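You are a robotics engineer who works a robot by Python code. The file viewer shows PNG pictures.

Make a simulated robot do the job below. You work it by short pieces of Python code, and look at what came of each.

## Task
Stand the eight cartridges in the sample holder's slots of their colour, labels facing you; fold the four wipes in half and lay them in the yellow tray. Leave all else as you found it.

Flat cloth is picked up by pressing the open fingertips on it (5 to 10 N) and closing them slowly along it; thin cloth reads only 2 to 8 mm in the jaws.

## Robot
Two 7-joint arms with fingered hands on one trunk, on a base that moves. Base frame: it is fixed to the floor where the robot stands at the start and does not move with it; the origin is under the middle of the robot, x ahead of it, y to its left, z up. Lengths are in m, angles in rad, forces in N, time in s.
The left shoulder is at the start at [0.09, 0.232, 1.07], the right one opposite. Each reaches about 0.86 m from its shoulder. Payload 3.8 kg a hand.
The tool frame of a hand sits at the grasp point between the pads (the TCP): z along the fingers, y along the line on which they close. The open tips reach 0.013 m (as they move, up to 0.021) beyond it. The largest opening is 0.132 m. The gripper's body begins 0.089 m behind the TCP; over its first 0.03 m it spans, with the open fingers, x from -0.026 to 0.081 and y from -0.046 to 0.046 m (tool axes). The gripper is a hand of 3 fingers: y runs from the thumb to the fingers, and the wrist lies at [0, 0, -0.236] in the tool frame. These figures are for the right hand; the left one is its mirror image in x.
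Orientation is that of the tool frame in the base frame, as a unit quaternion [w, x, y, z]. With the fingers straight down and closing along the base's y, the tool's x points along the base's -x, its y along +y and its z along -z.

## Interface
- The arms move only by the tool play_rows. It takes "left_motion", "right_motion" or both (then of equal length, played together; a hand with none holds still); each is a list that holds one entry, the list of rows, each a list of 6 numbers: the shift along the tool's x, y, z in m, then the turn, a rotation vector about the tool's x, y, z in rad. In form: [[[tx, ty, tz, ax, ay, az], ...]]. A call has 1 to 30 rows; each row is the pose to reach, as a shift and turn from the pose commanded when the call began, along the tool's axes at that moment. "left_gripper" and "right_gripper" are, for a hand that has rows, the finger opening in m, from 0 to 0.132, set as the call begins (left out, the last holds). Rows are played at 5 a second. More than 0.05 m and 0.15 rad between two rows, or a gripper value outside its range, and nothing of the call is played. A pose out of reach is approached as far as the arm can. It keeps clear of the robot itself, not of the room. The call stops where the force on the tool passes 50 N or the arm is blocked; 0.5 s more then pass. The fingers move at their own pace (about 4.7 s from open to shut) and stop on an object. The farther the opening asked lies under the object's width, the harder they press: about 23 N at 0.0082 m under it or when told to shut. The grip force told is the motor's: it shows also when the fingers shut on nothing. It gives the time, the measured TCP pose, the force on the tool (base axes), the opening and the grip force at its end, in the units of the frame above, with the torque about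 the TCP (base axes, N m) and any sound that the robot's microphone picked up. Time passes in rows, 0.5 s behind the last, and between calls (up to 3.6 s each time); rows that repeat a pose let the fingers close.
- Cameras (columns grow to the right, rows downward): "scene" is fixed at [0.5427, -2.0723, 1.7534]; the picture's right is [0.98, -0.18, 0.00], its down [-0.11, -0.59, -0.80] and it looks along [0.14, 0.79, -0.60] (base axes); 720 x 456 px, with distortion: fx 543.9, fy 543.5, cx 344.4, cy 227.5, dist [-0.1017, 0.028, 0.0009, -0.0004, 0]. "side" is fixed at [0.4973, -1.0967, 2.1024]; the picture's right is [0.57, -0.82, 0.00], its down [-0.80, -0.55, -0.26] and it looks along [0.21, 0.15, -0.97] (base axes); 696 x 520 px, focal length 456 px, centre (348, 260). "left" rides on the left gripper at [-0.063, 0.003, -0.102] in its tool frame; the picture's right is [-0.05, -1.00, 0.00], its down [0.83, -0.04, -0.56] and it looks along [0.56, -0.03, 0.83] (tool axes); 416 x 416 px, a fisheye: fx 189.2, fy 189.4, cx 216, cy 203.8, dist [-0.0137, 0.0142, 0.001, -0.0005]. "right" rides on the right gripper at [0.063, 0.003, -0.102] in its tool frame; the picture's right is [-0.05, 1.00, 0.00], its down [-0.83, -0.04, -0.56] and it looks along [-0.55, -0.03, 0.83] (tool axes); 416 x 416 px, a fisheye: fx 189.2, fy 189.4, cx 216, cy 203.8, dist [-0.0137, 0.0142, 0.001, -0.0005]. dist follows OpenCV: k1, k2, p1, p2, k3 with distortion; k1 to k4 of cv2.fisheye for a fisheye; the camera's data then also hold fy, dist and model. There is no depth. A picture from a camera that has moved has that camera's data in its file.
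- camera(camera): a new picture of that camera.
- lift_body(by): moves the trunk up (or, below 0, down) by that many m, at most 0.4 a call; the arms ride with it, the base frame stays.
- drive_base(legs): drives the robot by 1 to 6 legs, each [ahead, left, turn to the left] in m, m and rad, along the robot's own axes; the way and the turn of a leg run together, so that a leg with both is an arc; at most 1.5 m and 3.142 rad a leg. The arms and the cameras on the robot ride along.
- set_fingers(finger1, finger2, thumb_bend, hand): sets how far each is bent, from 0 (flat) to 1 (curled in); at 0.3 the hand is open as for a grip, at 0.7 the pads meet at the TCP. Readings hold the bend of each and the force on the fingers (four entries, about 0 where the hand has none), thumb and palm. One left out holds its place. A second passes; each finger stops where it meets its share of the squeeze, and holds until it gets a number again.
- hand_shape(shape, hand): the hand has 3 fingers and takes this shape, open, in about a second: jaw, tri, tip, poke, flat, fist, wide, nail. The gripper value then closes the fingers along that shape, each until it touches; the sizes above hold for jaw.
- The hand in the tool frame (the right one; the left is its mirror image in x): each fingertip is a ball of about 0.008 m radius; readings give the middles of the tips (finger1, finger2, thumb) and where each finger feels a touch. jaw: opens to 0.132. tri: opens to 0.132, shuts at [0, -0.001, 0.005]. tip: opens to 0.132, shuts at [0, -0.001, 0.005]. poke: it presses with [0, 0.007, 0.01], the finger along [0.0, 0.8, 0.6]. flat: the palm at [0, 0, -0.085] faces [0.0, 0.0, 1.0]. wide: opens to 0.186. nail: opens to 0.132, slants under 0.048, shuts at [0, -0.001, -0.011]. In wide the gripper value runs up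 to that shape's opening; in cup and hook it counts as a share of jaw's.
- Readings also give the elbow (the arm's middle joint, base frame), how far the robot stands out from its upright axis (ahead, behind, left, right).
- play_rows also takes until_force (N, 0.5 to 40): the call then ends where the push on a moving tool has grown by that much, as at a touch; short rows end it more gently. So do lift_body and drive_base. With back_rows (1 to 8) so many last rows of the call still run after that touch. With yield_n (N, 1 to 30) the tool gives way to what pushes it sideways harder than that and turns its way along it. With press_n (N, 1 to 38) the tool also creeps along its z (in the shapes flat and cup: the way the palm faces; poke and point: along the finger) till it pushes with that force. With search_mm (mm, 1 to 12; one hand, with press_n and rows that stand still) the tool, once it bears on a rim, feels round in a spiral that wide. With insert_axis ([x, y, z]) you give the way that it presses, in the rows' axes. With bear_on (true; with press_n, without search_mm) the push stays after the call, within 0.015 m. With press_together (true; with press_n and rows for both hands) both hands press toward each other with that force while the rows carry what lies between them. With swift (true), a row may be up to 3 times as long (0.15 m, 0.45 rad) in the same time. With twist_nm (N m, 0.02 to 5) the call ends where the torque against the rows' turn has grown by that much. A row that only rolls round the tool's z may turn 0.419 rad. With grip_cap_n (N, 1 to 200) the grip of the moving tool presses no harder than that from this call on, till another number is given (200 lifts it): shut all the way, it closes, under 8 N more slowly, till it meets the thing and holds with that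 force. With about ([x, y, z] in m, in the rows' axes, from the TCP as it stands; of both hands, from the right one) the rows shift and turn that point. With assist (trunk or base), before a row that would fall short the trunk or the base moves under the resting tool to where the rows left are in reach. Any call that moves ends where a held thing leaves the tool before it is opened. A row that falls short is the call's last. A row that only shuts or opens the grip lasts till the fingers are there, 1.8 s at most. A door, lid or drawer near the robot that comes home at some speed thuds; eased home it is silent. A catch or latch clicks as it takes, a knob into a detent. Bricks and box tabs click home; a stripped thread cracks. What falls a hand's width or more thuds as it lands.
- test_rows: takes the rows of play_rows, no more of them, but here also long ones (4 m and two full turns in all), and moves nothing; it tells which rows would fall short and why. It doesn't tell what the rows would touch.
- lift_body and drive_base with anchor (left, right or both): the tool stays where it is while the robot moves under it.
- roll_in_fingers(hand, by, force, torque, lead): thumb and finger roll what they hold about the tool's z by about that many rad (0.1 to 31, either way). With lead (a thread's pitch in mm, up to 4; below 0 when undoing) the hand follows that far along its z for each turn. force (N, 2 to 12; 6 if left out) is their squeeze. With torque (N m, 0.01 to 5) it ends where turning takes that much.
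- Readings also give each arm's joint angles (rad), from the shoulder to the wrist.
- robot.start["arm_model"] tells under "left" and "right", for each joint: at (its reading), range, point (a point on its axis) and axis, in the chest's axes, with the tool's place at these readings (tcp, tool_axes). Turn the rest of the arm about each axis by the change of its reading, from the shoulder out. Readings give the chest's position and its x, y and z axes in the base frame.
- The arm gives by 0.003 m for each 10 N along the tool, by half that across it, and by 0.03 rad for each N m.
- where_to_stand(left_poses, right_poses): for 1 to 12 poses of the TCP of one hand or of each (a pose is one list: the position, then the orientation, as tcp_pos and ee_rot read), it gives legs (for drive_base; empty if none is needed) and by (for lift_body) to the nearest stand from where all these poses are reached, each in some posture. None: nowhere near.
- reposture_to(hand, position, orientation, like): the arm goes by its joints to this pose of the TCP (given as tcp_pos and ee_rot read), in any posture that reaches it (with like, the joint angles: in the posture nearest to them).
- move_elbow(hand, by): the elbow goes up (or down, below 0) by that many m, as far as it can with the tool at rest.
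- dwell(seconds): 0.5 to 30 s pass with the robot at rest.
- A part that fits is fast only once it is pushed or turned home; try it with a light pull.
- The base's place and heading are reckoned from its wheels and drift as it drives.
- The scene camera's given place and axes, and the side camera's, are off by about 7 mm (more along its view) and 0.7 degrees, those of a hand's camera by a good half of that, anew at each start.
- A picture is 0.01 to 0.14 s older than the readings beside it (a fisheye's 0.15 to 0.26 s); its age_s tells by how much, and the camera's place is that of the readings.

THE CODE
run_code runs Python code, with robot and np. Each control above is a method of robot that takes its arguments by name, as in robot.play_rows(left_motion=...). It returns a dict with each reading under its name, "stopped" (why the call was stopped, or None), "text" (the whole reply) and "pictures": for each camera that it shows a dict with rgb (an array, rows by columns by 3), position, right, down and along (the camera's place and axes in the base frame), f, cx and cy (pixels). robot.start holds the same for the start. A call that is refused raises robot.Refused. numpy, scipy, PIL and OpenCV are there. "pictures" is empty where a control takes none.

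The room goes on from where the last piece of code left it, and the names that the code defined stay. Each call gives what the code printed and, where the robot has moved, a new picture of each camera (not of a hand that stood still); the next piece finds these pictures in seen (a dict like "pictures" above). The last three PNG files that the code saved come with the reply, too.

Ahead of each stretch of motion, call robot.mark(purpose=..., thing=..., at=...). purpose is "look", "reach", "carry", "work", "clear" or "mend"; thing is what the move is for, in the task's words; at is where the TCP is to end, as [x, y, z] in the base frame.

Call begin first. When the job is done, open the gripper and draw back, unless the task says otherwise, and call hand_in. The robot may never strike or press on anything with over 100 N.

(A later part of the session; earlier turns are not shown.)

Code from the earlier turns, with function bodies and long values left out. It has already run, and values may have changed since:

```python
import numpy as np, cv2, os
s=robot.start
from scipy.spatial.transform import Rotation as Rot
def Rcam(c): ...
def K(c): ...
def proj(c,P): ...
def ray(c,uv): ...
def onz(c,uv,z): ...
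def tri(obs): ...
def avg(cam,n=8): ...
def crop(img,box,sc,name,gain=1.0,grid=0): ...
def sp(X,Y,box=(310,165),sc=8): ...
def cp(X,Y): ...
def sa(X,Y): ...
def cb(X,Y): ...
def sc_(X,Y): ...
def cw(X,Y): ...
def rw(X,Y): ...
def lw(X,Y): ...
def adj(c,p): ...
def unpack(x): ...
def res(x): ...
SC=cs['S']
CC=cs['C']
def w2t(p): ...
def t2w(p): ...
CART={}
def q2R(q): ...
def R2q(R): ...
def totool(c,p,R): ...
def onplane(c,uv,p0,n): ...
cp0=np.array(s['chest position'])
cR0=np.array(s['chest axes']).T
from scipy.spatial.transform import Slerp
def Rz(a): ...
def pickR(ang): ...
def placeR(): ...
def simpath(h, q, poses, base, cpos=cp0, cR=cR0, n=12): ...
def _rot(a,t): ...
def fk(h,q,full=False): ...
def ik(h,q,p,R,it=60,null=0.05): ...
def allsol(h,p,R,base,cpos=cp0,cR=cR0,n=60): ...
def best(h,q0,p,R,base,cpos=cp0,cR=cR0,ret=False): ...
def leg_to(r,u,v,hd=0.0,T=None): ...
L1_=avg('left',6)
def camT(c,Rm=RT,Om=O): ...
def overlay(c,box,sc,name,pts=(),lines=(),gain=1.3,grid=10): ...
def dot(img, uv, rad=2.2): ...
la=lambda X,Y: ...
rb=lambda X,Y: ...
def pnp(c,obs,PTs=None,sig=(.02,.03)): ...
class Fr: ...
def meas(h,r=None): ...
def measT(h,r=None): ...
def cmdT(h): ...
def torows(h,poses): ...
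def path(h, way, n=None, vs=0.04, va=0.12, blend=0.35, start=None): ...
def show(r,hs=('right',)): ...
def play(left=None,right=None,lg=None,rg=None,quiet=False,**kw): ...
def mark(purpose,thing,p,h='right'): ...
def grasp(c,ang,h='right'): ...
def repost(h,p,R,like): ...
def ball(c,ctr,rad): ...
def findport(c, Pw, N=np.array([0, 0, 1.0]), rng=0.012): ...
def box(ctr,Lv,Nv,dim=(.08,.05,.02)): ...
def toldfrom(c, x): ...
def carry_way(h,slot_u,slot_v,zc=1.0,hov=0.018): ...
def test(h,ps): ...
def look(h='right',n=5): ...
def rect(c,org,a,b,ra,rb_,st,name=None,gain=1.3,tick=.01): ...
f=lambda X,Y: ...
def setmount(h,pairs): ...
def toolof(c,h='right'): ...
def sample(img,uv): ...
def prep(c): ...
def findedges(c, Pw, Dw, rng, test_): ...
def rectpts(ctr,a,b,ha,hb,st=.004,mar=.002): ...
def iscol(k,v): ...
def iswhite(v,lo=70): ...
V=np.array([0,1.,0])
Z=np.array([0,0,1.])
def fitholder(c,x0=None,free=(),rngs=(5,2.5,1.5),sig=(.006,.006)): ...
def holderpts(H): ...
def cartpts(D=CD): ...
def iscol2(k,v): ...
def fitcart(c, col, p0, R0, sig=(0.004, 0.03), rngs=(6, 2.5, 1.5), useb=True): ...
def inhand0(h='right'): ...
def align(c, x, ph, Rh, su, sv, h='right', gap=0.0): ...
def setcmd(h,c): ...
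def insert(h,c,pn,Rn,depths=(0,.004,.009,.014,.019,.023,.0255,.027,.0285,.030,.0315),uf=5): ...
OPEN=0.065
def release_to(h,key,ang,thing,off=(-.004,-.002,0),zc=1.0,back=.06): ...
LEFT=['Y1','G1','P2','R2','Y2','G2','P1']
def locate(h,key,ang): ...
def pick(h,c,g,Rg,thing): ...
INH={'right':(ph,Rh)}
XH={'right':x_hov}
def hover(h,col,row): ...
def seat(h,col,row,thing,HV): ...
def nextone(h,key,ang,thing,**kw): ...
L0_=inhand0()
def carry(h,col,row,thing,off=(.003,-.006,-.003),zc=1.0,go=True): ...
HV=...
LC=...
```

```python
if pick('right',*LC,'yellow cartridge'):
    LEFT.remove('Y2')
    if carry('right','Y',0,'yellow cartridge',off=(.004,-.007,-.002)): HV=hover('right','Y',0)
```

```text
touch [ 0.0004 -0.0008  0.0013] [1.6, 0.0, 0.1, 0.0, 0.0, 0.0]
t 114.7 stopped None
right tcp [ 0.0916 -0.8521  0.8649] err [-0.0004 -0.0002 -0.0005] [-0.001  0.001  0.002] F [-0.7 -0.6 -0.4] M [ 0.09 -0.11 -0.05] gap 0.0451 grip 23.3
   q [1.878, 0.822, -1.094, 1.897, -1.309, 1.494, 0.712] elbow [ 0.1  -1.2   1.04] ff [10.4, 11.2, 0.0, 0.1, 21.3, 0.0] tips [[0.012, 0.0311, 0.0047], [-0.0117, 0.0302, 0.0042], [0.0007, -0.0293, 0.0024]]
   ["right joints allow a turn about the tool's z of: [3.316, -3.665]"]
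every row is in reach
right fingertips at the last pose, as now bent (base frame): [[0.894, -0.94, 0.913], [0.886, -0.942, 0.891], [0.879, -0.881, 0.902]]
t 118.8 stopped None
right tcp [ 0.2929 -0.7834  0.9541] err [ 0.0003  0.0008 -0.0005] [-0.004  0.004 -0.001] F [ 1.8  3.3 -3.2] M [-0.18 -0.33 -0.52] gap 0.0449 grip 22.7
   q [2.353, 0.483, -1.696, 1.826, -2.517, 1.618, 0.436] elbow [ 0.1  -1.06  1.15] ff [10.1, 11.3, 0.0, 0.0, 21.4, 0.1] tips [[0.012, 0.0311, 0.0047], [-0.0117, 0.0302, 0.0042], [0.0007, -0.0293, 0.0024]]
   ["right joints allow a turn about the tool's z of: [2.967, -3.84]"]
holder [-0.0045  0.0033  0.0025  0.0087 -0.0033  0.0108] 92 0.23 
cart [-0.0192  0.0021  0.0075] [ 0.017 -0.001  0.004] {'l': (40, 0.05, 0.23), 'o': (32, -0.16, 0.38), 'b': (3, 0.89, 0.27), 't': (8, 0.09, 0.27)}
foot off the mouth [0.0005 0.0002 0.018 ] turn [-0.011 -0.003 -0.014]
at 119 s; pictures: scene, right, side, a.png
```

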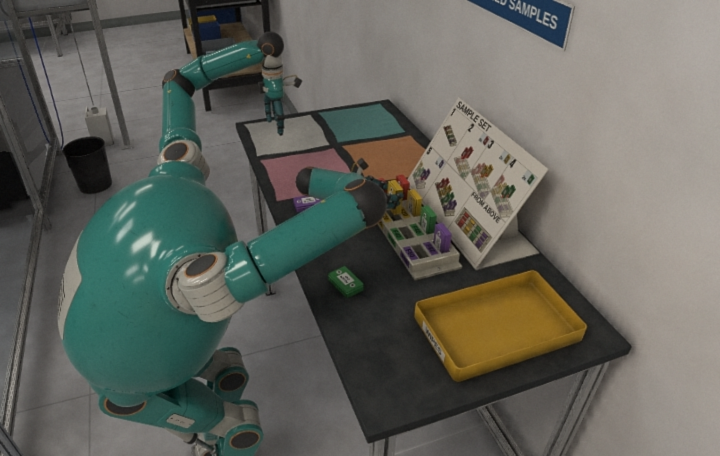

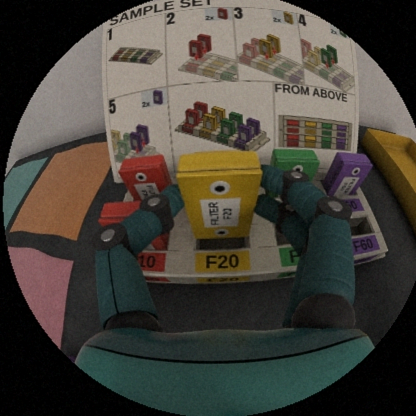

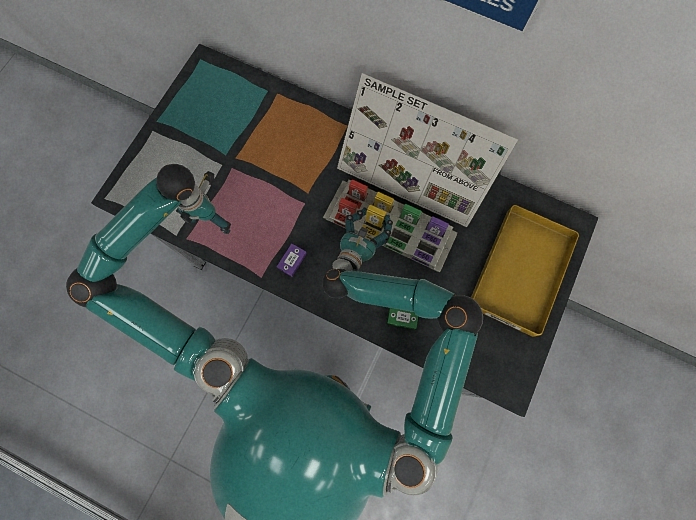

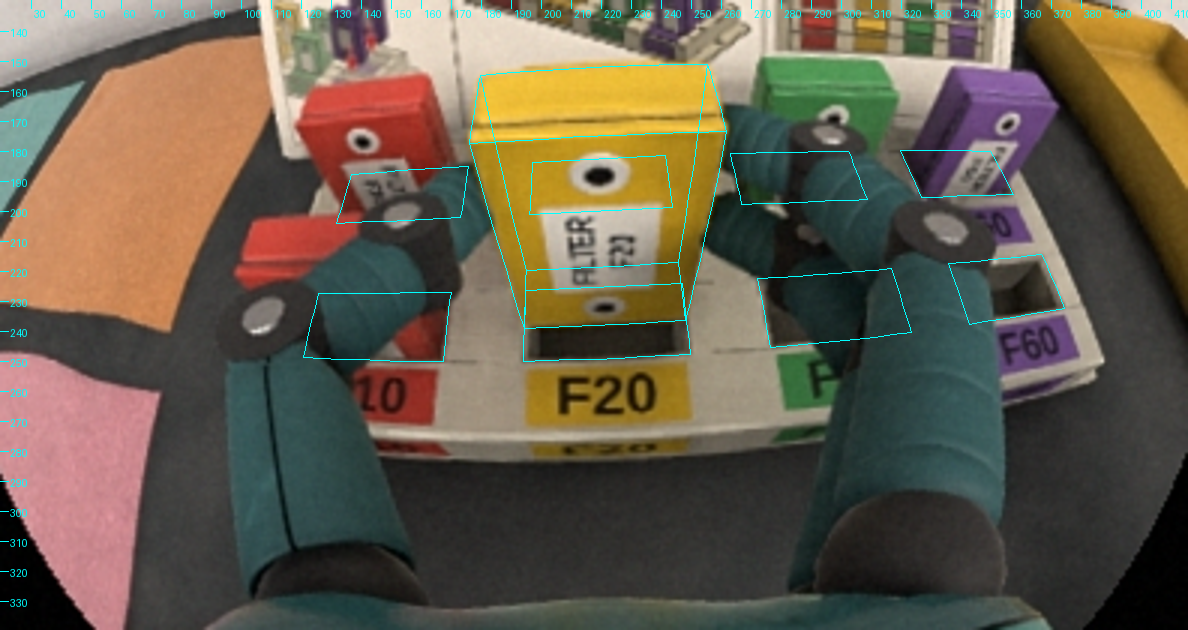

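```python
if seat('right','Y',0,'yellow cartridge',HV): LC=nextone('right','G2',-74.9,'green cartridge',off=(-.002,0,0))
```

```text
t 122.4 stopped stopped in row 16 (right hand): the force on the tool changed by as much as was asked; the commanded pose now lies on the row's line, as far along as the tool got
right tcp [ 0.2922 -0.7829  0.9102] err [0. 0. 0.] [0. 0. 0.] F [ 2.3  3.1 -1.1] M [-0.18 -0.25 -0.55] gap 0.0451 grip 22.6
   q [2.285, 0.429, -1.749, 1.796, -2.585, 1.632, 0.489] elbow [ 0.1  -1.05  1.12] ff [9.9, 12.7, 0.1, 0.0, 22.5, 0.0] tips [[0.012, 0.0311, 0.0047], [-0.0117, 0.0302, 0.0042], [0.0007, -0.0293, 0.0024]]
   ["right joints allow a turn about the tool's z of: [2.793, -4.014]", "stopped in row 16 (right hand): the force on the tool changed by as much as was asked; the commanded pose now lies on the row's line, as far along as the tool got"]
depth 0.0263
seated? [-0.0006 -0.0003 -0.0287] slip [-0.0001 -0.0002 -0.0008] 86 0.25
every row is in reach
right fingertips at the last pose, as now bent (base frame): [[0.702, -1.18, 0.911], [0.693, -1.159, 0.919], [0.754, -1.145, 0.917]]
t 128.0 stopped None
right tcp [ 0.1014 -1.0035  0.92  ] err [-0.0015  0.0011 -0.0008] [ 0.004  0.    -0.002] F [-0.2 -0.1 -1.2] M [ 0.08 -0.02 -0.02] gap 0.0642 grip 0.0
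   q [1.902, 1.435, -1.079, 2.155, -1.117, 1.37, 0.925] elbow [-0.01 -1.35  1.11] ff [0.1, 0.0, 0.0, 0.1, 0.0, 0.0] tips [[0.0114, 0.0402, 0.005], [-0.0122, 0.0397, 0.0048], [-0.0003, -0.0401, 0.0037]]
   ["right joints allow a turn about the tool's z of: [2.094, -4.014]"]
ports ['G20', 'G21'] [ 0.0027 -0.0028  0.0055  0.002   0.0001  0.0035] res 0.19
ctr [ 0.0919 -0.9622  0.8615] edge fit [ 0.0919 -0.9618  0.861 ] ang -75.1 -75.5 {'l': (40, -0.02, 0.22), 'o': (41, -0.06, 0.18), 't': (8, 0.44, 0.26)}
g [ 0.0979 -0.9807  0.8611] tool [ 0.1012 -1.0033  0.9201]
at 128 s; pictures: scene, right, side, b.png, a.png
```

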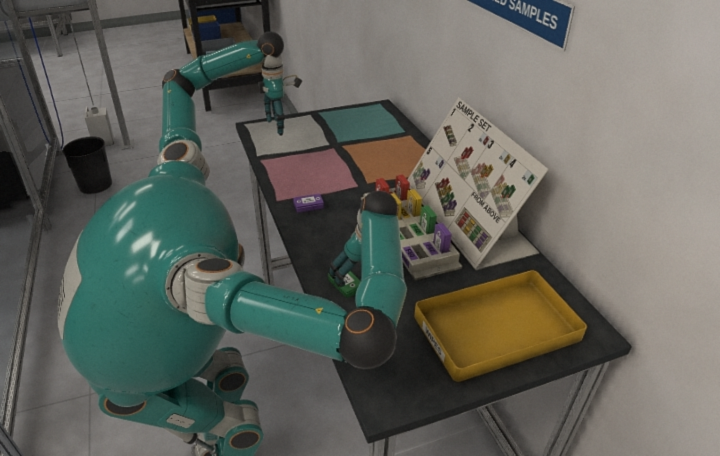

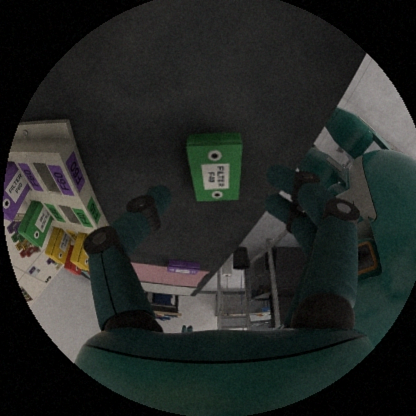

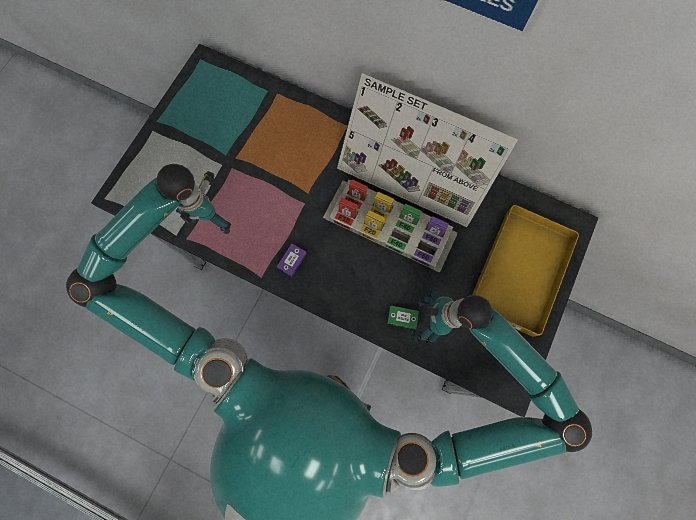

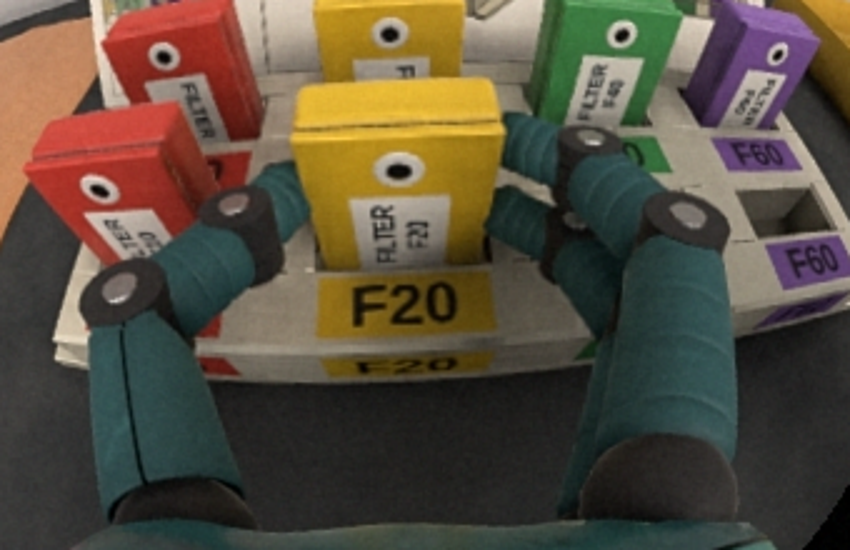

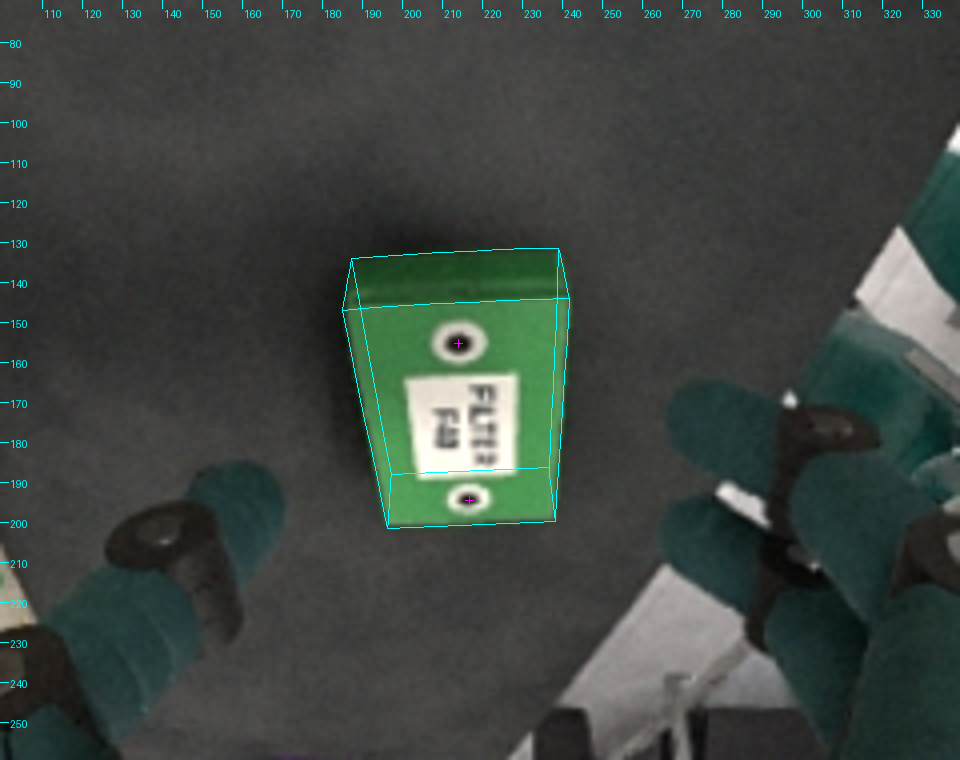

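```python
INH['right']=(np.array([-.019,.0021,.0072]),Rot.from_rotvec([.015,.002,0.003]).as_matrix()@L0_[1])
if pick('right',*LC,'green cartridge'):
    LEFT.remove('G2')
    if carry('right','G',0,'green cartridge',off=(.003,-.007,-.002)): HV=hover('right','G',0)
```

```text
touch [ 0.0008 -0.0007  0.0041] [0.4, 0.0, 0.1, 0.0, 0.0, 0.0]
t 132.3 stopped None
right tcp [ 0.0984 -0.9816  0.8654] err [-0.0002 -0.0002 -0.0003] [ 0. -0.  0.] F [-0.4  0.2 -1.3] M [ 0.05 -0.03 -0.01] gap 0.0449 grip 23.1
   q [1.824, 1.347, -1.138, 2.192, -1.267, 1.281, 0.997] elbow [ 0.01 -1.34  1.08] ff [10.2, 10.9, 0.0, 0.0, 21.0, 0.0] tips [[0.0123, 0.031, 0.0048], [-0.0121, 0.0307, 0.0043], [0.0006, -0.0306, 0.0041]]
   ["right joints allow a turn about the tool's z of: [2.094, -4.014]"]
every row is in reach
right fingertips at the last pose, as now bent (base frame): [[0.906, -1.023, 0.915], [0.898, -1.023, 0.892], [0.892, -0.962, 0.904]]
t 136.8 stopped None
right tcp [ 0.292  -0.8676  0.9554] err [ 0.0003 -0.001   0.0005] [ 0.006 -0.003 -0.002] F [ 1.8  3.2 -2.6] M [-0.18 -0.25 -0.53] gap 0.0447 grip 22.7
   q [2.302, 0.735, -1.705, 2.072, -2.608, 1.63, 0.44] elbow [ 0.1  -1.14  1.15] ff [10.2, 10.9, 0.0, 0.0, 21.1, 0.0] tips [[0.0123, 0.031, 0.0048], [-0.0121, 0.0307, 0.0043], [0.0006, -0.0306, 0.0041]]
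   ["right joints allow a turn about the tool's z of: [2.967, -4.014]"]
holder [-0.0028  0.0036  0.0025  0.0078  0.0028  0.0102] 77 0.31 
cart [-0.0179  0.0016  0.0066] [0.012 0.011 0.009] {'l': (40, 0.06, 0.18), 'o': (46, -0.03, 0.48), 'b': (8, -0.01, 0.19), 't': (8, 0.09, 0.11)}
foot off the mouth [ 0.0007 -0.0007  0.0205] turn [-0.019  0.011 -0.002]
at 137 s; pictures: scene, right, side, a.png
```

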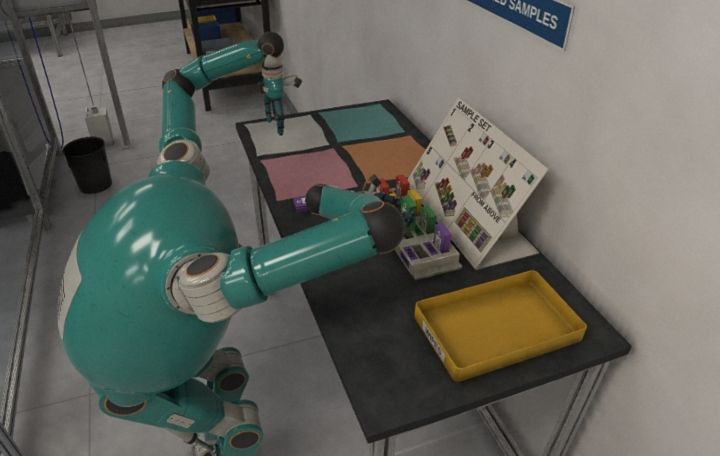

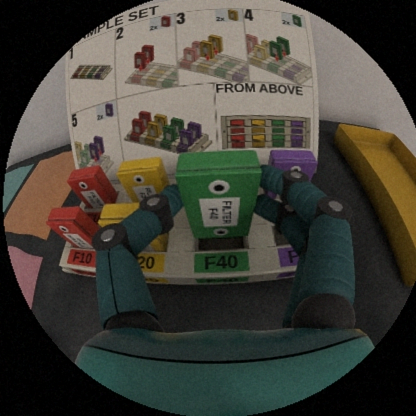

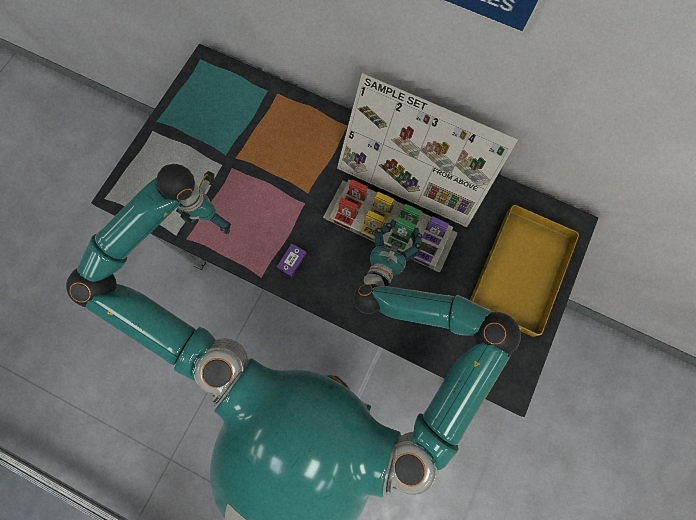

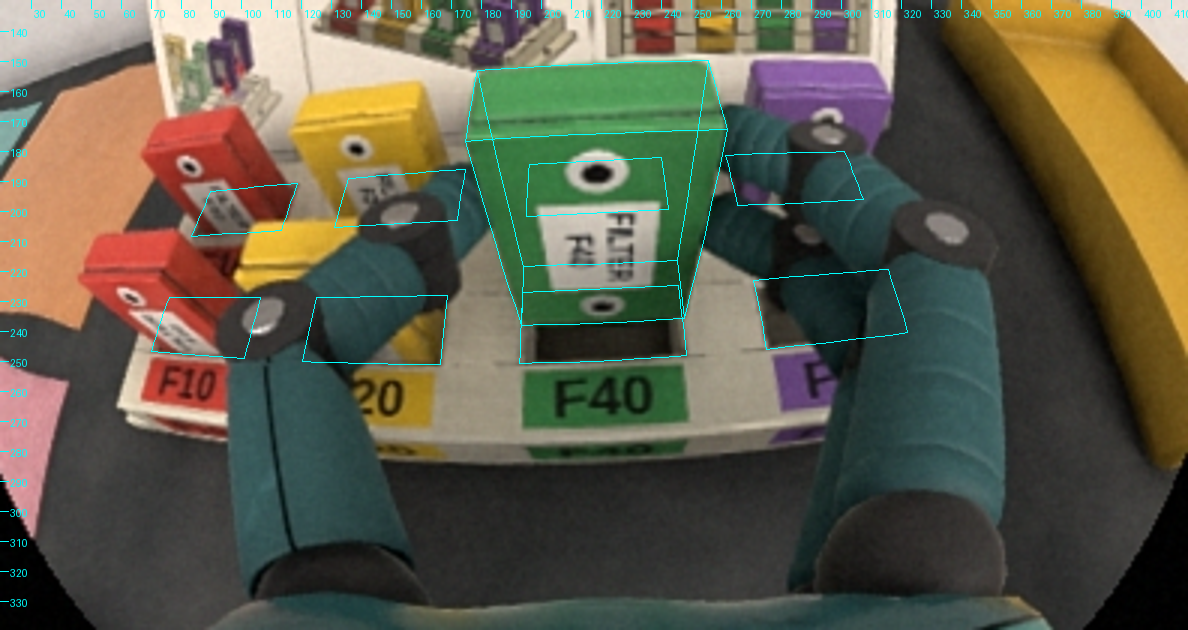

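```python
ok=seat('right','G',0,'green cartridge',HV)
if ok:
    p,R=cmdT('right'); parkR=np.array([0.12,-1.27,1.02]); RparkR=np.c_[-V,np.cross(-Z,-V),-Z]
    a=p+[-.035,0,.045]; sl=Slerp([0,1],Rot.from_matrix([R,RparkR]))
    psR=[(p,R)]*3+path('right',[(a,R),(np.array([.17,-1.08,1.02]),sl(.55).as_matrix()),(parkR,RparkR)],vs=.04,va=.13)
    g,Rg=grasp(CART['P1'][0]+[-.002,0,0],-4.8,'left'); pre=g-.06*Rg[:,2]
    pl_=path('left',[(pre-.05*Rg[:,2],Rg),(pre,Rg)],n=12); psL=[cmdT('left')]*(len(psR)-12)+pl_
    t=robot.test_rows(right_motion=[torows('right',psR)],left_motion=[torows('left',psL)]); print(len(psR),t['text'])
    if 'every row' in t['text']:
        mark('reach','purple cartridge',pre,'left')
        r=play(left=psL,right=psR,lg=.063,rg=OPEN)
        setmount('left',[(s['pictures']['left'],(np.array(s['left_tcp_pos']),q2R(s['left_ee_rot']))),(L1_,(np.array([0.7426,-1.0682,1.0914]),q2R([0.001,-0.084,0.996,-0.003])))])
        LC=locate('left','P1',-4.8); print(LC[1],toolof(LC[0],'left'))
```

```text
t 140.4 stopped stopped in row 16 (right hand): the force on the tool changed by as much as was asked; the commanded pose now lies on the row's line, as far along as the tool got
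right tcp [ 0.2917 -0.8654  0.9088] err [0. 0. 0.] [0. 0. 0.] F [ 2.1  3.1 -1. ] M [-0.19 -0.22 -0.54] gap 0.0447 grip 23.0
   q [2.224, 0.679, -1.756, 2.04, -2.686, 1.642, 0.478] elbow [ 0.11 -1.13  1.12] ff [10.4, 10.8, 0.1, 0.1, 21.0, 0.1] tips [[0.0123, 0.031, 0.0048], [-0.0121, 0.0307, 0.0043], [0.0006, -0.0306, 0.0041]]
   ["right joints allow a turn about the tool's z of: [2.793, -4.189]", "stopped in row 16 (right hand): the force on the tool changed by as much as was asked; the commanded pose now lies on the row's line, as far along as the tool got"]
depth 0.0266
seated? [-0.0045  0.0003 -0.0278] slip [-0.0008 -0.     -0.0014] 56 0.13
21 every row is in reach
left fingertips at the last pose, as now bent (base frame): [[0.717, -0.727, 0.915], [0.694, -0.728, 0.923], [0.713, -0.818, 0.92]]
right fingertips at the last pose, as now bent (base frame): [[0.757, -1.435, 1.017], [0.755, -1.411, 1.017], [0.817, -1.413, 1.018]]
t 145.9 stopped None
left tcp [ 0.1437 -0.617   0.9202] err [ 0.0001  0.0015 -0.0006] [ 0.004 -0.001  0.004] F [-0.3 -0.8  0.1] M [ 0.12 -0.06 -0.03] gap 0.0627 grip 0.0
   q [2.155, 1.312, -1.445, 1.721, -1.066, 1.806, -0.744] elbow [ 0.01 -0.41  1.14] ff [0.0, 0.0, 0.0, 0.1, 0.0, 0.0] tips [[-0.0119, 0.0394, 0.0051], [0.0114, 0.0396, 0.0051], [-0.0002, -0.0414, 0.0031]]
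right tcp [ 0.119  -1.2699  1.0219] err [-0.001   0.0001  0.0019] [ 0.001  0.008 -0.001] F [0.1 0.1 0.3] M [-0.01  0.03  0.  ] gap 0.0642 grip 0.0
   q [2.334, 1.847, -1.393, 1.834, -1.183, 1.883, 0.56] elbow [-0.13 -1.4   1.16] ff [0.0, 0.1, 0.0, 0.0, 0.0, 0.0] tips [[0.0118, 0.0399, 0.0049], [-0.0126, 0.039, 0.006], [-0.0005, -0.0408, 0.0034]]
   ["left joints allow a turn about the tool's z of: [2.269, -4.014]", "right joints allow a turn about the tool's z of: [2.443, -3.491]"]
ports ['P10', 'P11'] [ 0.0016 -0.0024 -0.0015 -0.0005 -0.0006 -0.0031] res 0.17
ctr [ 0.1029 -0.613   0.8689] edge fit [ 0.1044 -0.613   0.8703] ang -4.6 -4.3 {'l': (38, 0.07, 0.17), 'o': (39, -0.1, 0.17), 't': (8, 0.24, 0.19)}
[ 0.1222 -0.6146  0.8684] (array([ 0.1439, -0.617 ,  0.9206]), array([[-0.9379,  0.0777, -0.3382],
       [ 0.0719,  0.997 ,  0.0298],
       [ 0.3395,  0.0036, -0.9406]]))
at 146 s; pictures: scene, right, left, side, b.png, a.png
```

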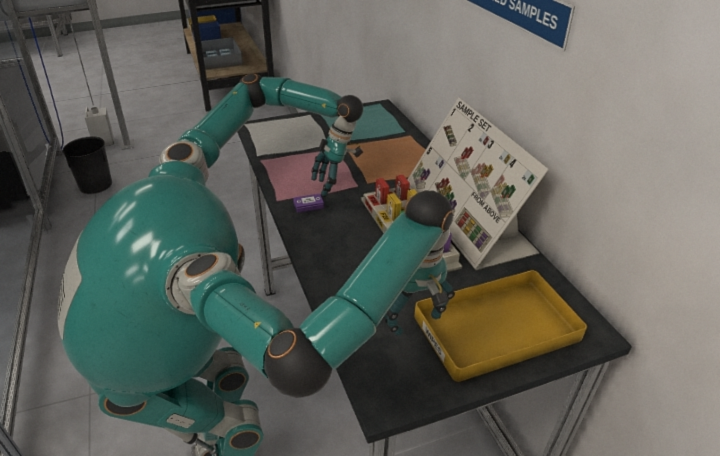

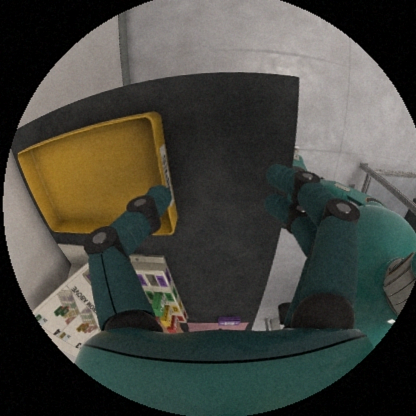

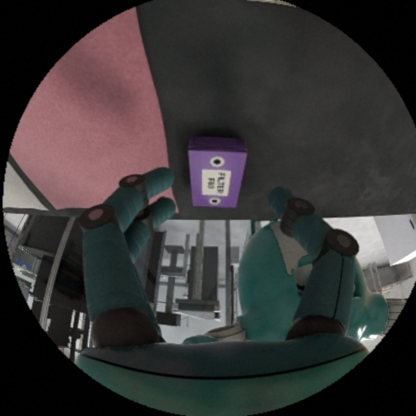

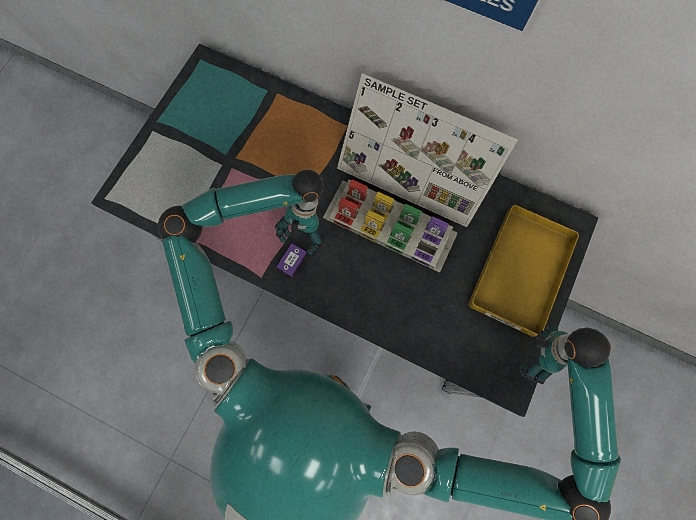

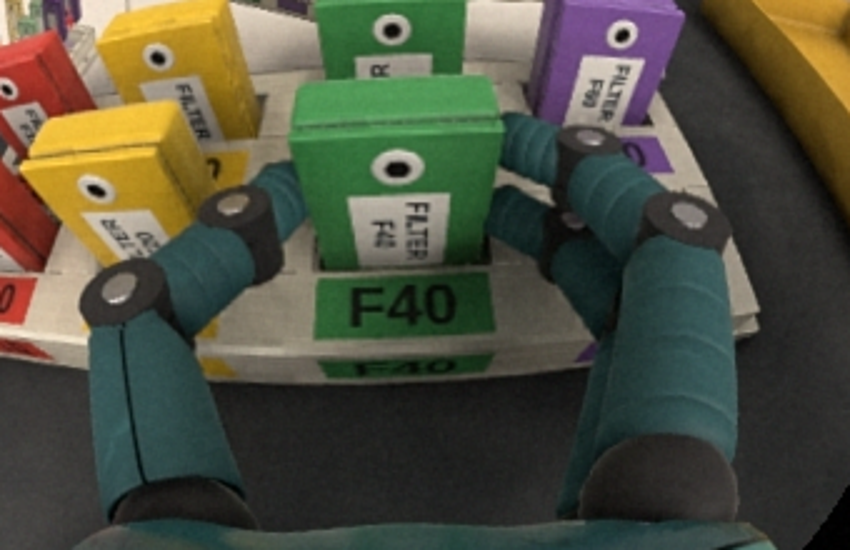

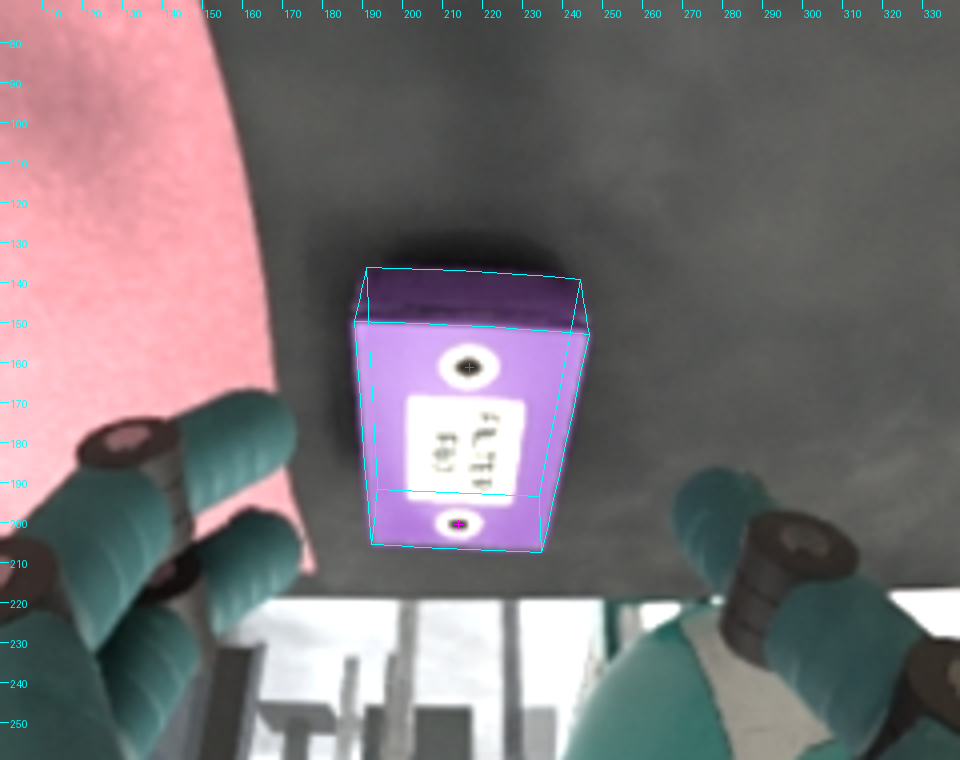

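```python
def pick(h,c,g,Rg,thing):
    setcmd(h,c); mark('reach',thing,g,h)
    p0,R0=cmdT(h); z_=Rg[:,2]
    r=play(**{h:path(h,[(g-.03*z_,Rg),(g+[0,0,.008],Rg)],vs=.02)},quiet=True)
    if r['stopped']: show(r,(h,)); return False
    r=play(**{h:[(g+[0,0,d],Rg) for d in(.006,.004,.002,.0005,-.001,-.0025,-.004,-.0055,-.007)]},until_force=2.2,quiet=True)
    p,R=measT(h); print('touch' if r['stopped'] else 'no touch',(p-g).round(4),r[h+'_finger forces'])
    if p[2]-g[2]>.0075 or not r['stopped']: show(r,(h,)); return False
    p_,R_=cmdT(h)
    r=play(**{h:[(p_+[0,0,.0005],R_)]*4},**{'lg' if h=='left' else 'rg':0.036})
    ff=r[h+'_finger forces']; return abs(r[h+'_finger_gap']-.046)<.003 and min(ff[0],ff[1])>4
XH['left']=np.array([0.001,-.002,-.002,0,0,0.])
if pick('left',*LC,'purple cartridge'):
    LEFT.remove('P1')
    c=look('left'); ph,Rh,info=fitcart(totool(c,*toolof(c,'left')),'P',*inhand0('left')); print(ph,Rot.from_matrix(Rh@inhand0('left')[1].T).as_rotvec(),info)
    INH['left']=(ph,Rh)
    if carry('left','P',0,'purple cartridge',off=(0,.002,.003),zc=1.01): HV=hover('left','P',0)
```

```text
touch [ 0.0001 -0.0013  0.0006] [0.7, 0.0, 0.0, 0.0, 0.0, 0.0]
t 150.3 stopped None
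left tcp [ 0.1222 -0.6153  0.8692] err [-0.0001  0.0006 -0.0003] [-0.002  0.     0.   ] F [-0.1 -0.6  0.2] M [ 0.1  -0.04 -0.02] gap 0.0455 grip 22.4
   q [2.084, 1.354, -1.496, 1.847, -1.112, 1.676, -0.721] elbow [ 0.   -0.4   1.12] ff [10.3, 11.1, 0.0, 0.1, 21.3, 0.0] tips [[-0.0117, 0.0307, 0.0046], [0.0116, 0.0304, 0.0052], [0.0004, -0.0306, 0.0035]]
   ["left joints allow a turn about the tool's z of: [2.269, -3.84]"]
[ 0.0182 -0.002   0.0043] [ 0.0012 -0.0158 -0.0071] {'l': (38, 0.11, 0.19), 'o': (46, -0.16, 0.26), 't': (8, 0.35, 0.26)}
every row is in reach
left fingertips at the last pose, as now bent (base frame): [[0.91, -1.036, 0.922], [0.902, -1.037, 0.899], [0.914, -1.097, 0.911]]
t 154.2 stopped None
left tcp [ 0.2906 -0.9397  0.9593] err [-0.0007  0.0008  0.0011] [-0.005  0.001 -0.005] F [-0.3 -0.2 -0.4] M [ 0.03 -0.01  0.05] gap 0.0455 grip 23.0
   q [2.367, 0.504, -1.682, 1.84, -2.503, 1.59, 0.415] elbow [ 0.09 -0.66  1.15] ff [10.2, 11.0, 0.1, 0.0, 21.4, 0.1] tips [[-0.0117, 0.0307, 0.0046], [0.0116, 0.0304, 0.0052], [0.0004, -0.0306, 0.0035]]
   ["left joints allow a turn about the tool's z of: [3.84, -2.967]"]
holder [ 0.0006 -0.0023 -0.0048  0.0111  0.0026 -0.005 ] 102 0.41 
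cart [ 0.0183 -0.002   0.0044] [-0.001 -0.012 -0.008] {'l': (38, 0.16, 0.21), 'o': (49, -0.17, 0.33), 'b': (1, 0.11, 0.0), 't': (8, 0.03, 0.11)}
foot off the mouth [0.0001 0.0015 0.0157] turn [-0.007 -0.009  0.006]
at 154 s; pictures: scene, left, side, a.png
```

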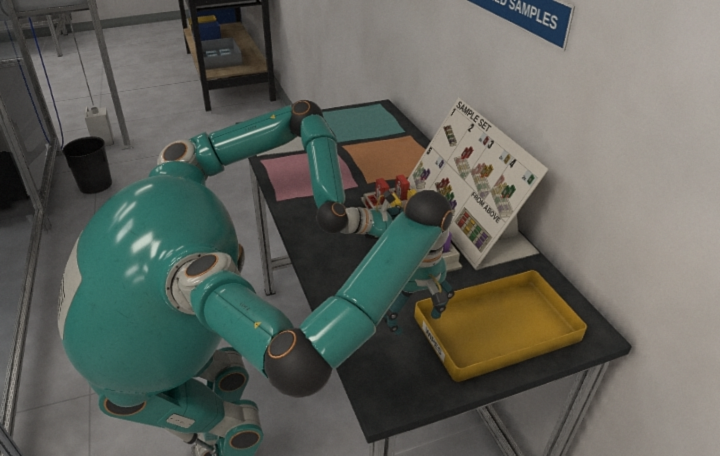

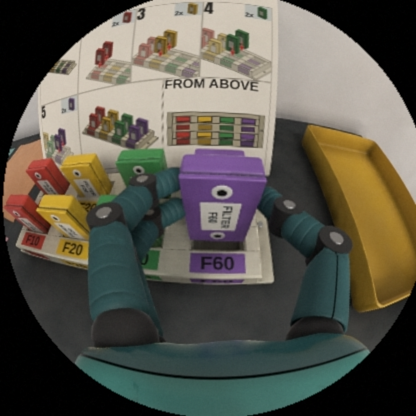

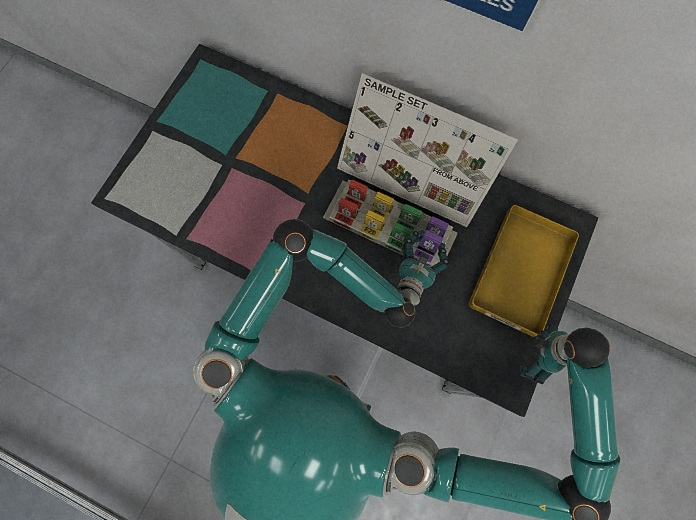

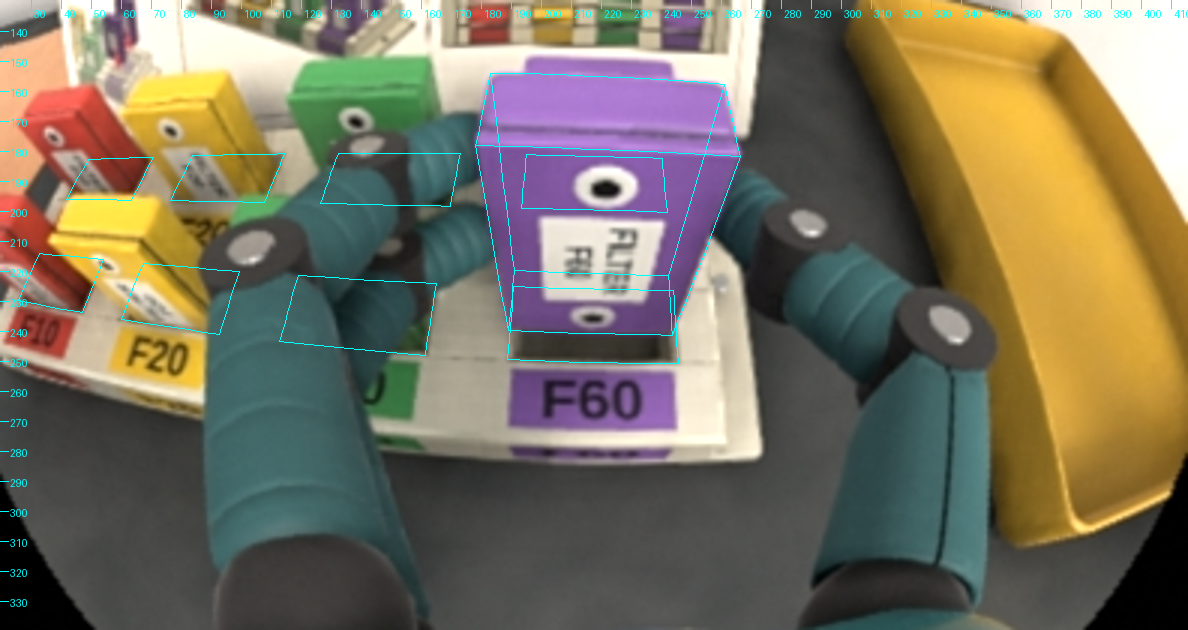

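```python
ok=seat('left','P',0,'purple cartridge',HV); print(ok)
# body profile from the start picture (plane y=0)
for X,Y in[(440,260),(443,330),(470,395),(455,440),(425,490),(400,545),(540,690),(525,800)]:
    print((X,Y),onplane(CC,[sp(X,Y,(20,0),3.6)],[0,0,0],V)[0])
print('wall foot',w2t(onz(SC,[(0,76),(150,110),(575,302),(696,352)],0.08)))
print('legs',w2t(onz(SC,[(200,265),(447,385)],0)),w2t(onz(CC,[(270,293)],0)))
```

```text
t 158.0 stopped stopped in row 16 (left hand): the force on the tool changed by as much as was asked; the commanded pose now lies on the row's line, as far along as the tool got
left tcp [ 0.2899 -0.941   0.9162] err [0. 0. 0.] [0. 0. 0.] F [-0.6  0.1  1.1] M [ 0.04 -0.06  0.02] gap 0.0455 grip 22.3
   q [2.314, 0.452, -1.749, 1.819, -2.569, 1.597, 0.494] elbow [ 0.1  -0.67  1.12] ff [10.5, 11.2, 0.0, 0.0, 21.4, 0.1] tips [[-0.0117, 0.0307, 0.0046], [0.0116, 0.0304, 0.0052], [0.0004, -0.0306, 0.0035]]
   ["left joints allow a turn about the tool's z of: [4.014, -2.793]", "stopped in row 16 (left hand): the force on the tool changed by as much as was asked; the commanded pose now lies on the row's line, as far along as the tool got"]
depth 0.0262
seated? [-0.0043  0.0004 -0.028 ] slip [ 0.0006  0.0001 -0.0013] 86 0.33
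True
(440, 260) [0.1525 0.     1.0019]
(443, 330) [0.1397 0.     0.9241]
(470, 395) [0.1528 0.     0.8465]
(455, 440) [0.126  0.     0.7948]
(425, 490) [0.0807 0.     0.7376]
(400, 545) [0.0382 0.     0.672 ]
(540, 690) [0.1567 0.     0.4575]
(525, 800) [0.1075 0.     0.2982]
wall foot [[ 0.4503  1.353   0.08  ]
 [ 0.6213  0.5602  0.08  ]
 [ 0.633  -1.6778  0.08  ]
 [ 0.6557 -2.2277  0.08  ]]
legs [[ 0.0462 -0.0436  0.    ]
 [ 0.0541 -1.3153  0.    ]] [[ 0.0479 -0.0551  0.    ]]
at 158 s; pictures: scene, left, side, b.png
```

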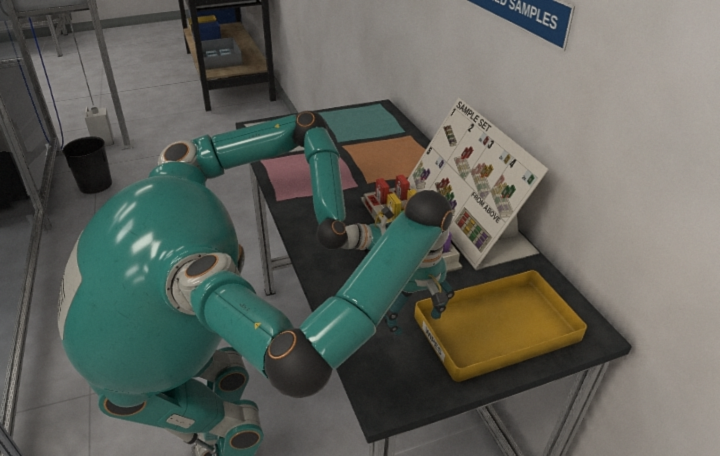

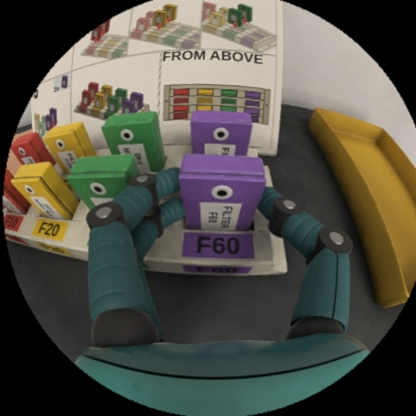

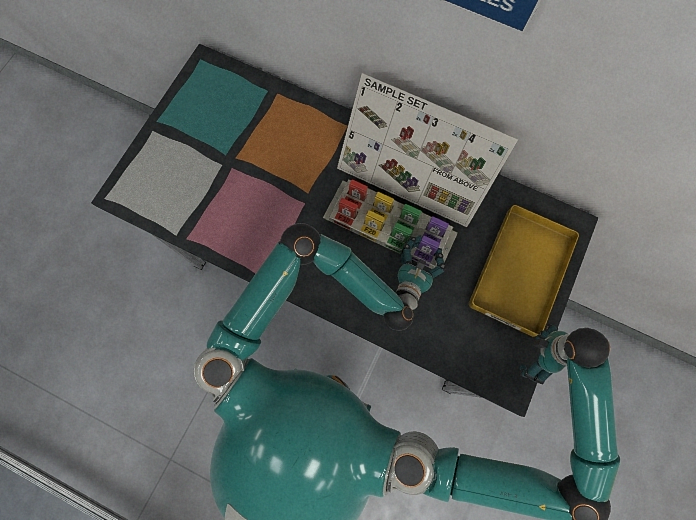

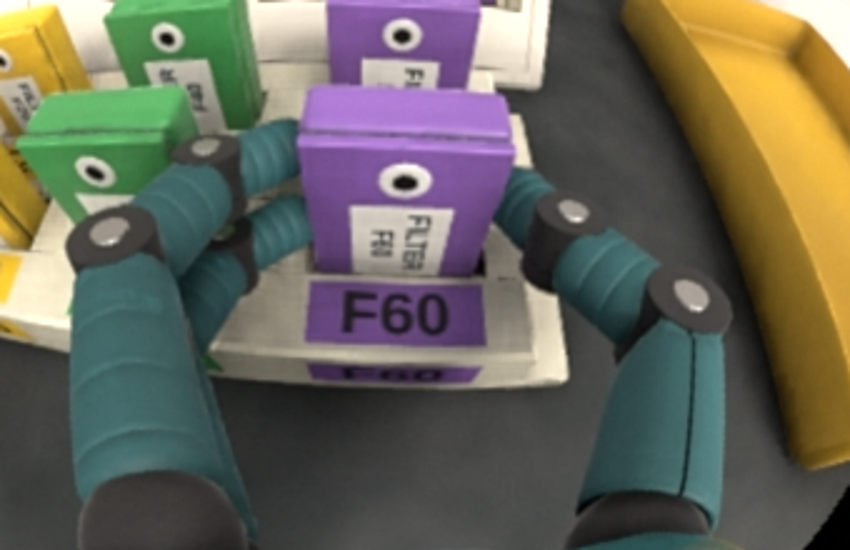

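```python
def downR(h,camang):
    L=np.array([np.cos(np.radians(camang)),np.sin(np.radians(camang)),0]); x=L if h=='right' else -L
    return np.c_[x,np.cross(-Z,x),-Z]
def armpts(h,q,base):
    B=Rz(base[2]);b=np.array([base[0],base[1],0]); tp,TR,pp,_=fk(h,q,True)
    T=lambda p:B@(cR0@p+cp0)+b
    return np.array([T(pp[1]),T(pp[3]),T(pp[5]),T(tp)])
def armdist(A,B):
    a=np.concatenate([np.linspace(A[i],A[i+1],12) for i in range(3)]);b=np.concatenate([np.linspace(B[i],B[i+1],12) for i in range(3)])
    return np.linalg.norm(a[:,None]-b[None],axis=2).min()
def evalpair(base,uc,vc,z,far,camF,camN,half=.08,lean=0,verbose=False):
    near='right' if far=='left' else 'left'; out={}
    Rl=Rot.from_euler('x',lean,degrees=True).as_matrix()
    for h,u,ca in((far,uc+half,camF),(near,uc-half,camN)):
        rel=(ca-np.degrees(base[2]))*(1 if h=='right' else -1); rel=(rel+250)%360-250
        q0=[2.2,.8,-1.5,1.3,-1.1,1.6,np.clip(-.6-rel/57.3,-2.8,2.8)]
        out[h]=best(h,q0,np.array([u,vc,z]),Rl@downR(h,ca),base)
    d=armdist(*[armpts(h,out[h][1],base) for h in out])
    if verbose: print({h:(out[h][1].round(2)) for h in out})
    return [round(float(out[h][0]),2) for h in(far,near)],round(float(d),3)
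for hd in(-15,-25,-35):
  for dv in(-.04,0.02,.08):
    for camN in(0,180):
        print(hd,dv,camN,'far wipe',evalpair((-.21,-.44+dv,np.radians(hd)),.437,-.44,.86,'left',0,camN),'tray',[evalpair((-.24,-1.2+dv,np.radians(hd)),.363,v_,z_,'left',0,camN,lean=l_) for v_,z_,l_ in((-1.13,1.02,0),(-1.24,.885,30))])
```

```text
-15 -0.04 0 far wipe ([0.58, 0.41], 0.079) tray [([0.38, -1.0], 0.098), ([0.22, 0.85], 0.079)]
-15 -0.04 180 far wipe ([0.58, 0.41], 0.079) tray [([0.38, -1.0], 0.098), ([0.22, 0.65], 0.079)]
-15 0.02 0 far wipe ([0.39, 0.6], 0.075) tray [([0.39, 0.31], 0.086), ([-1.0, 0.87], 0.076)]
-15 0.02 180 far wipe ([0.39, 0.6], 0.075) tray [([0.39, 0.31], 0.086), ([-1.0, 0.69], 0.076)]
-15 0.08 0 far wipe ([-1.0, 0.62], 0.066) tray [([0.37, 0.35], 0.084), ([-1.0, 0.87], 0.088)]
-15 0.08 180 far wipe ([-1.0, 0.62], 0.066) tray [([0.37, 0.34], 0.084), ([-1.0, 0.76], 0.088)]
-25 -0.04 0 far wipe ([0.64, -1.0], 0.128) tray [([0.33, -1.0], 0.144), ([0.34, 0.74], 0.117)]
-25 -0.04 180 far wipe ([0.64, -1.0], 0.128) tray [([0.33, -1.0], 0.144), ([0.34, 0.7], 0.117)]
-25 0.02 0 far wipe ([0.62, -1.0], 0.106) tray [([0.36, -1.0], 0.126), ([0.27, 0.8], 0.104)]
-25 0.02 180 far wipe ([0.62, -1.0], 0.106) tray [([0.36, -1.0], 0.126), ([0.27, 0.77], 0.104)]
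-25 0.08 0 far wipe ([0.58, 0.48], 0.1) tray [([0.37, 0.27], 0.109), ([-1.0, 0.8], 0.085)]
-25 0.08 180 far wipe ([0.58, 0.48], 0.1) tray [([0.37, 0.27], 0.109), ([-1.0, 0.8], 0.085)]
-35 -0.04 0 far wipe ([0.64, -1.0], 0.169) tray [([0.24, -1.0], 0.201), ([0.34, 0.45], 0.131)]
-35 -0.04 180 far wipe ([0.64, -1.0], 0.169) tray [([0.24, -1.0], 0.201), ([0.34, 0.45], 0.131)]
-35 0.02 0 far wipe ([0.65, -1.0], 0.159) tray [([0.28, -1.0], 0.173), ([0.31, 0.59], 0.128)]
-35 0.02 180 far wipe ([0.65, -1.0], 0.159) tray [([0.28, -1.0], 0.173), ([0.31, 0.59], 0.128)]
-35 0.08 0 far wipe ([0.64, -1.0], 0.141) tray [([0.33, -1.0], 0.15), ([0.26, 0.7], 0.116)]
-35 0.08 180 far wipe ([0.64, -1.0], 0.141) tray [([0.33, -1.0], 0.15), ([0.26, 0.7], 0.116)]
at 158 s; pictures: none, as the robot has not moved
```

```python
HALF=.085
for hd in(-25,-30):
  for D_,dv in((.55,.06),(.55,.10),(.58,.06),(.58,.10),(.60,.08)):
    b=(-D_,dv,np.radians(hd))
    print(hd,D_,dv,[evalpair(b,du,v_,z_,'left',0,180,HALF,l_) for du,v_,z_,l_ in((0,0,.858,0),(-.05,.03,1.06,0),(0,.06,.98,0),(0,-.04,.885,25))])
```

```text
-25 0.55 0.06 [([0.68, 0.44], 0.149), ([0.29, 0.28], 0.15), ([0.44, 0.4], 0.14), ([0.34, 0.65], 0.136)]
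-25 0.55 0.1 [([0.67, 0.48], 0.15), ([0.3, 0.31], 0.151), ([0.45, 0.42], 0.142), ([0.27, 0.72], 0.125)]
-25 0.58 0.06 [([0.66, 0.52], 0.139), ([0.3, 0.29], 0.142), ([0.44, 0.37], 0.129), ([0.3, 0.7], 0.119)]
-25 0.58 0.1 [([0.67, 0.55], 0.139), ([0.31, 0.3], 0.143), ([0.44, 0.39], 0.131), ([-1.0, 0.77], 0.095)]
-25 0.6 0.08 [([0.66, 0.58], 0.131), ([0.3, 0.28], 0.133), ([0.46, 0.38], 0.12), ([-1.0, 0.76], 0.089)]
-30 0.55 0.06 [([0.68, 0.5], 0.153), ([0.28, 0.28], 0.154), ([0.43, 0.36], 0.144), ([0.36, 0.68], 0.146)]
-30 0.55 0.1 [([0.67, 0.52], 0.154), ([0.29, 0.29], 0.156), ([0.44, 0.4], 0.146), ([0.34, 0.75], 0.138)]
-30 0.58 0.06 [([0.66, 0.55], 0.145), ([0.27, 0.26], 0.146), ([0.42, 0.34], 0.134), ([0.33, 0.74], 0.133)]
-30 0.58 0.1 [([0.66, 0.58], 0.145), ([0.29, 0.29], 0.148), ([0.43, 0.37], 0.136), ([0.27, 0.75], 0.121)]
-30 0.6 0.08 [([0.66, 0.54], 0.137), ([0.28, 0.26], 0.139), ([0.44, 0.32], 0.126), ([0.26, 0.74], 0.112)]
at 158 s; pictures: none, as the robot has not moved
```

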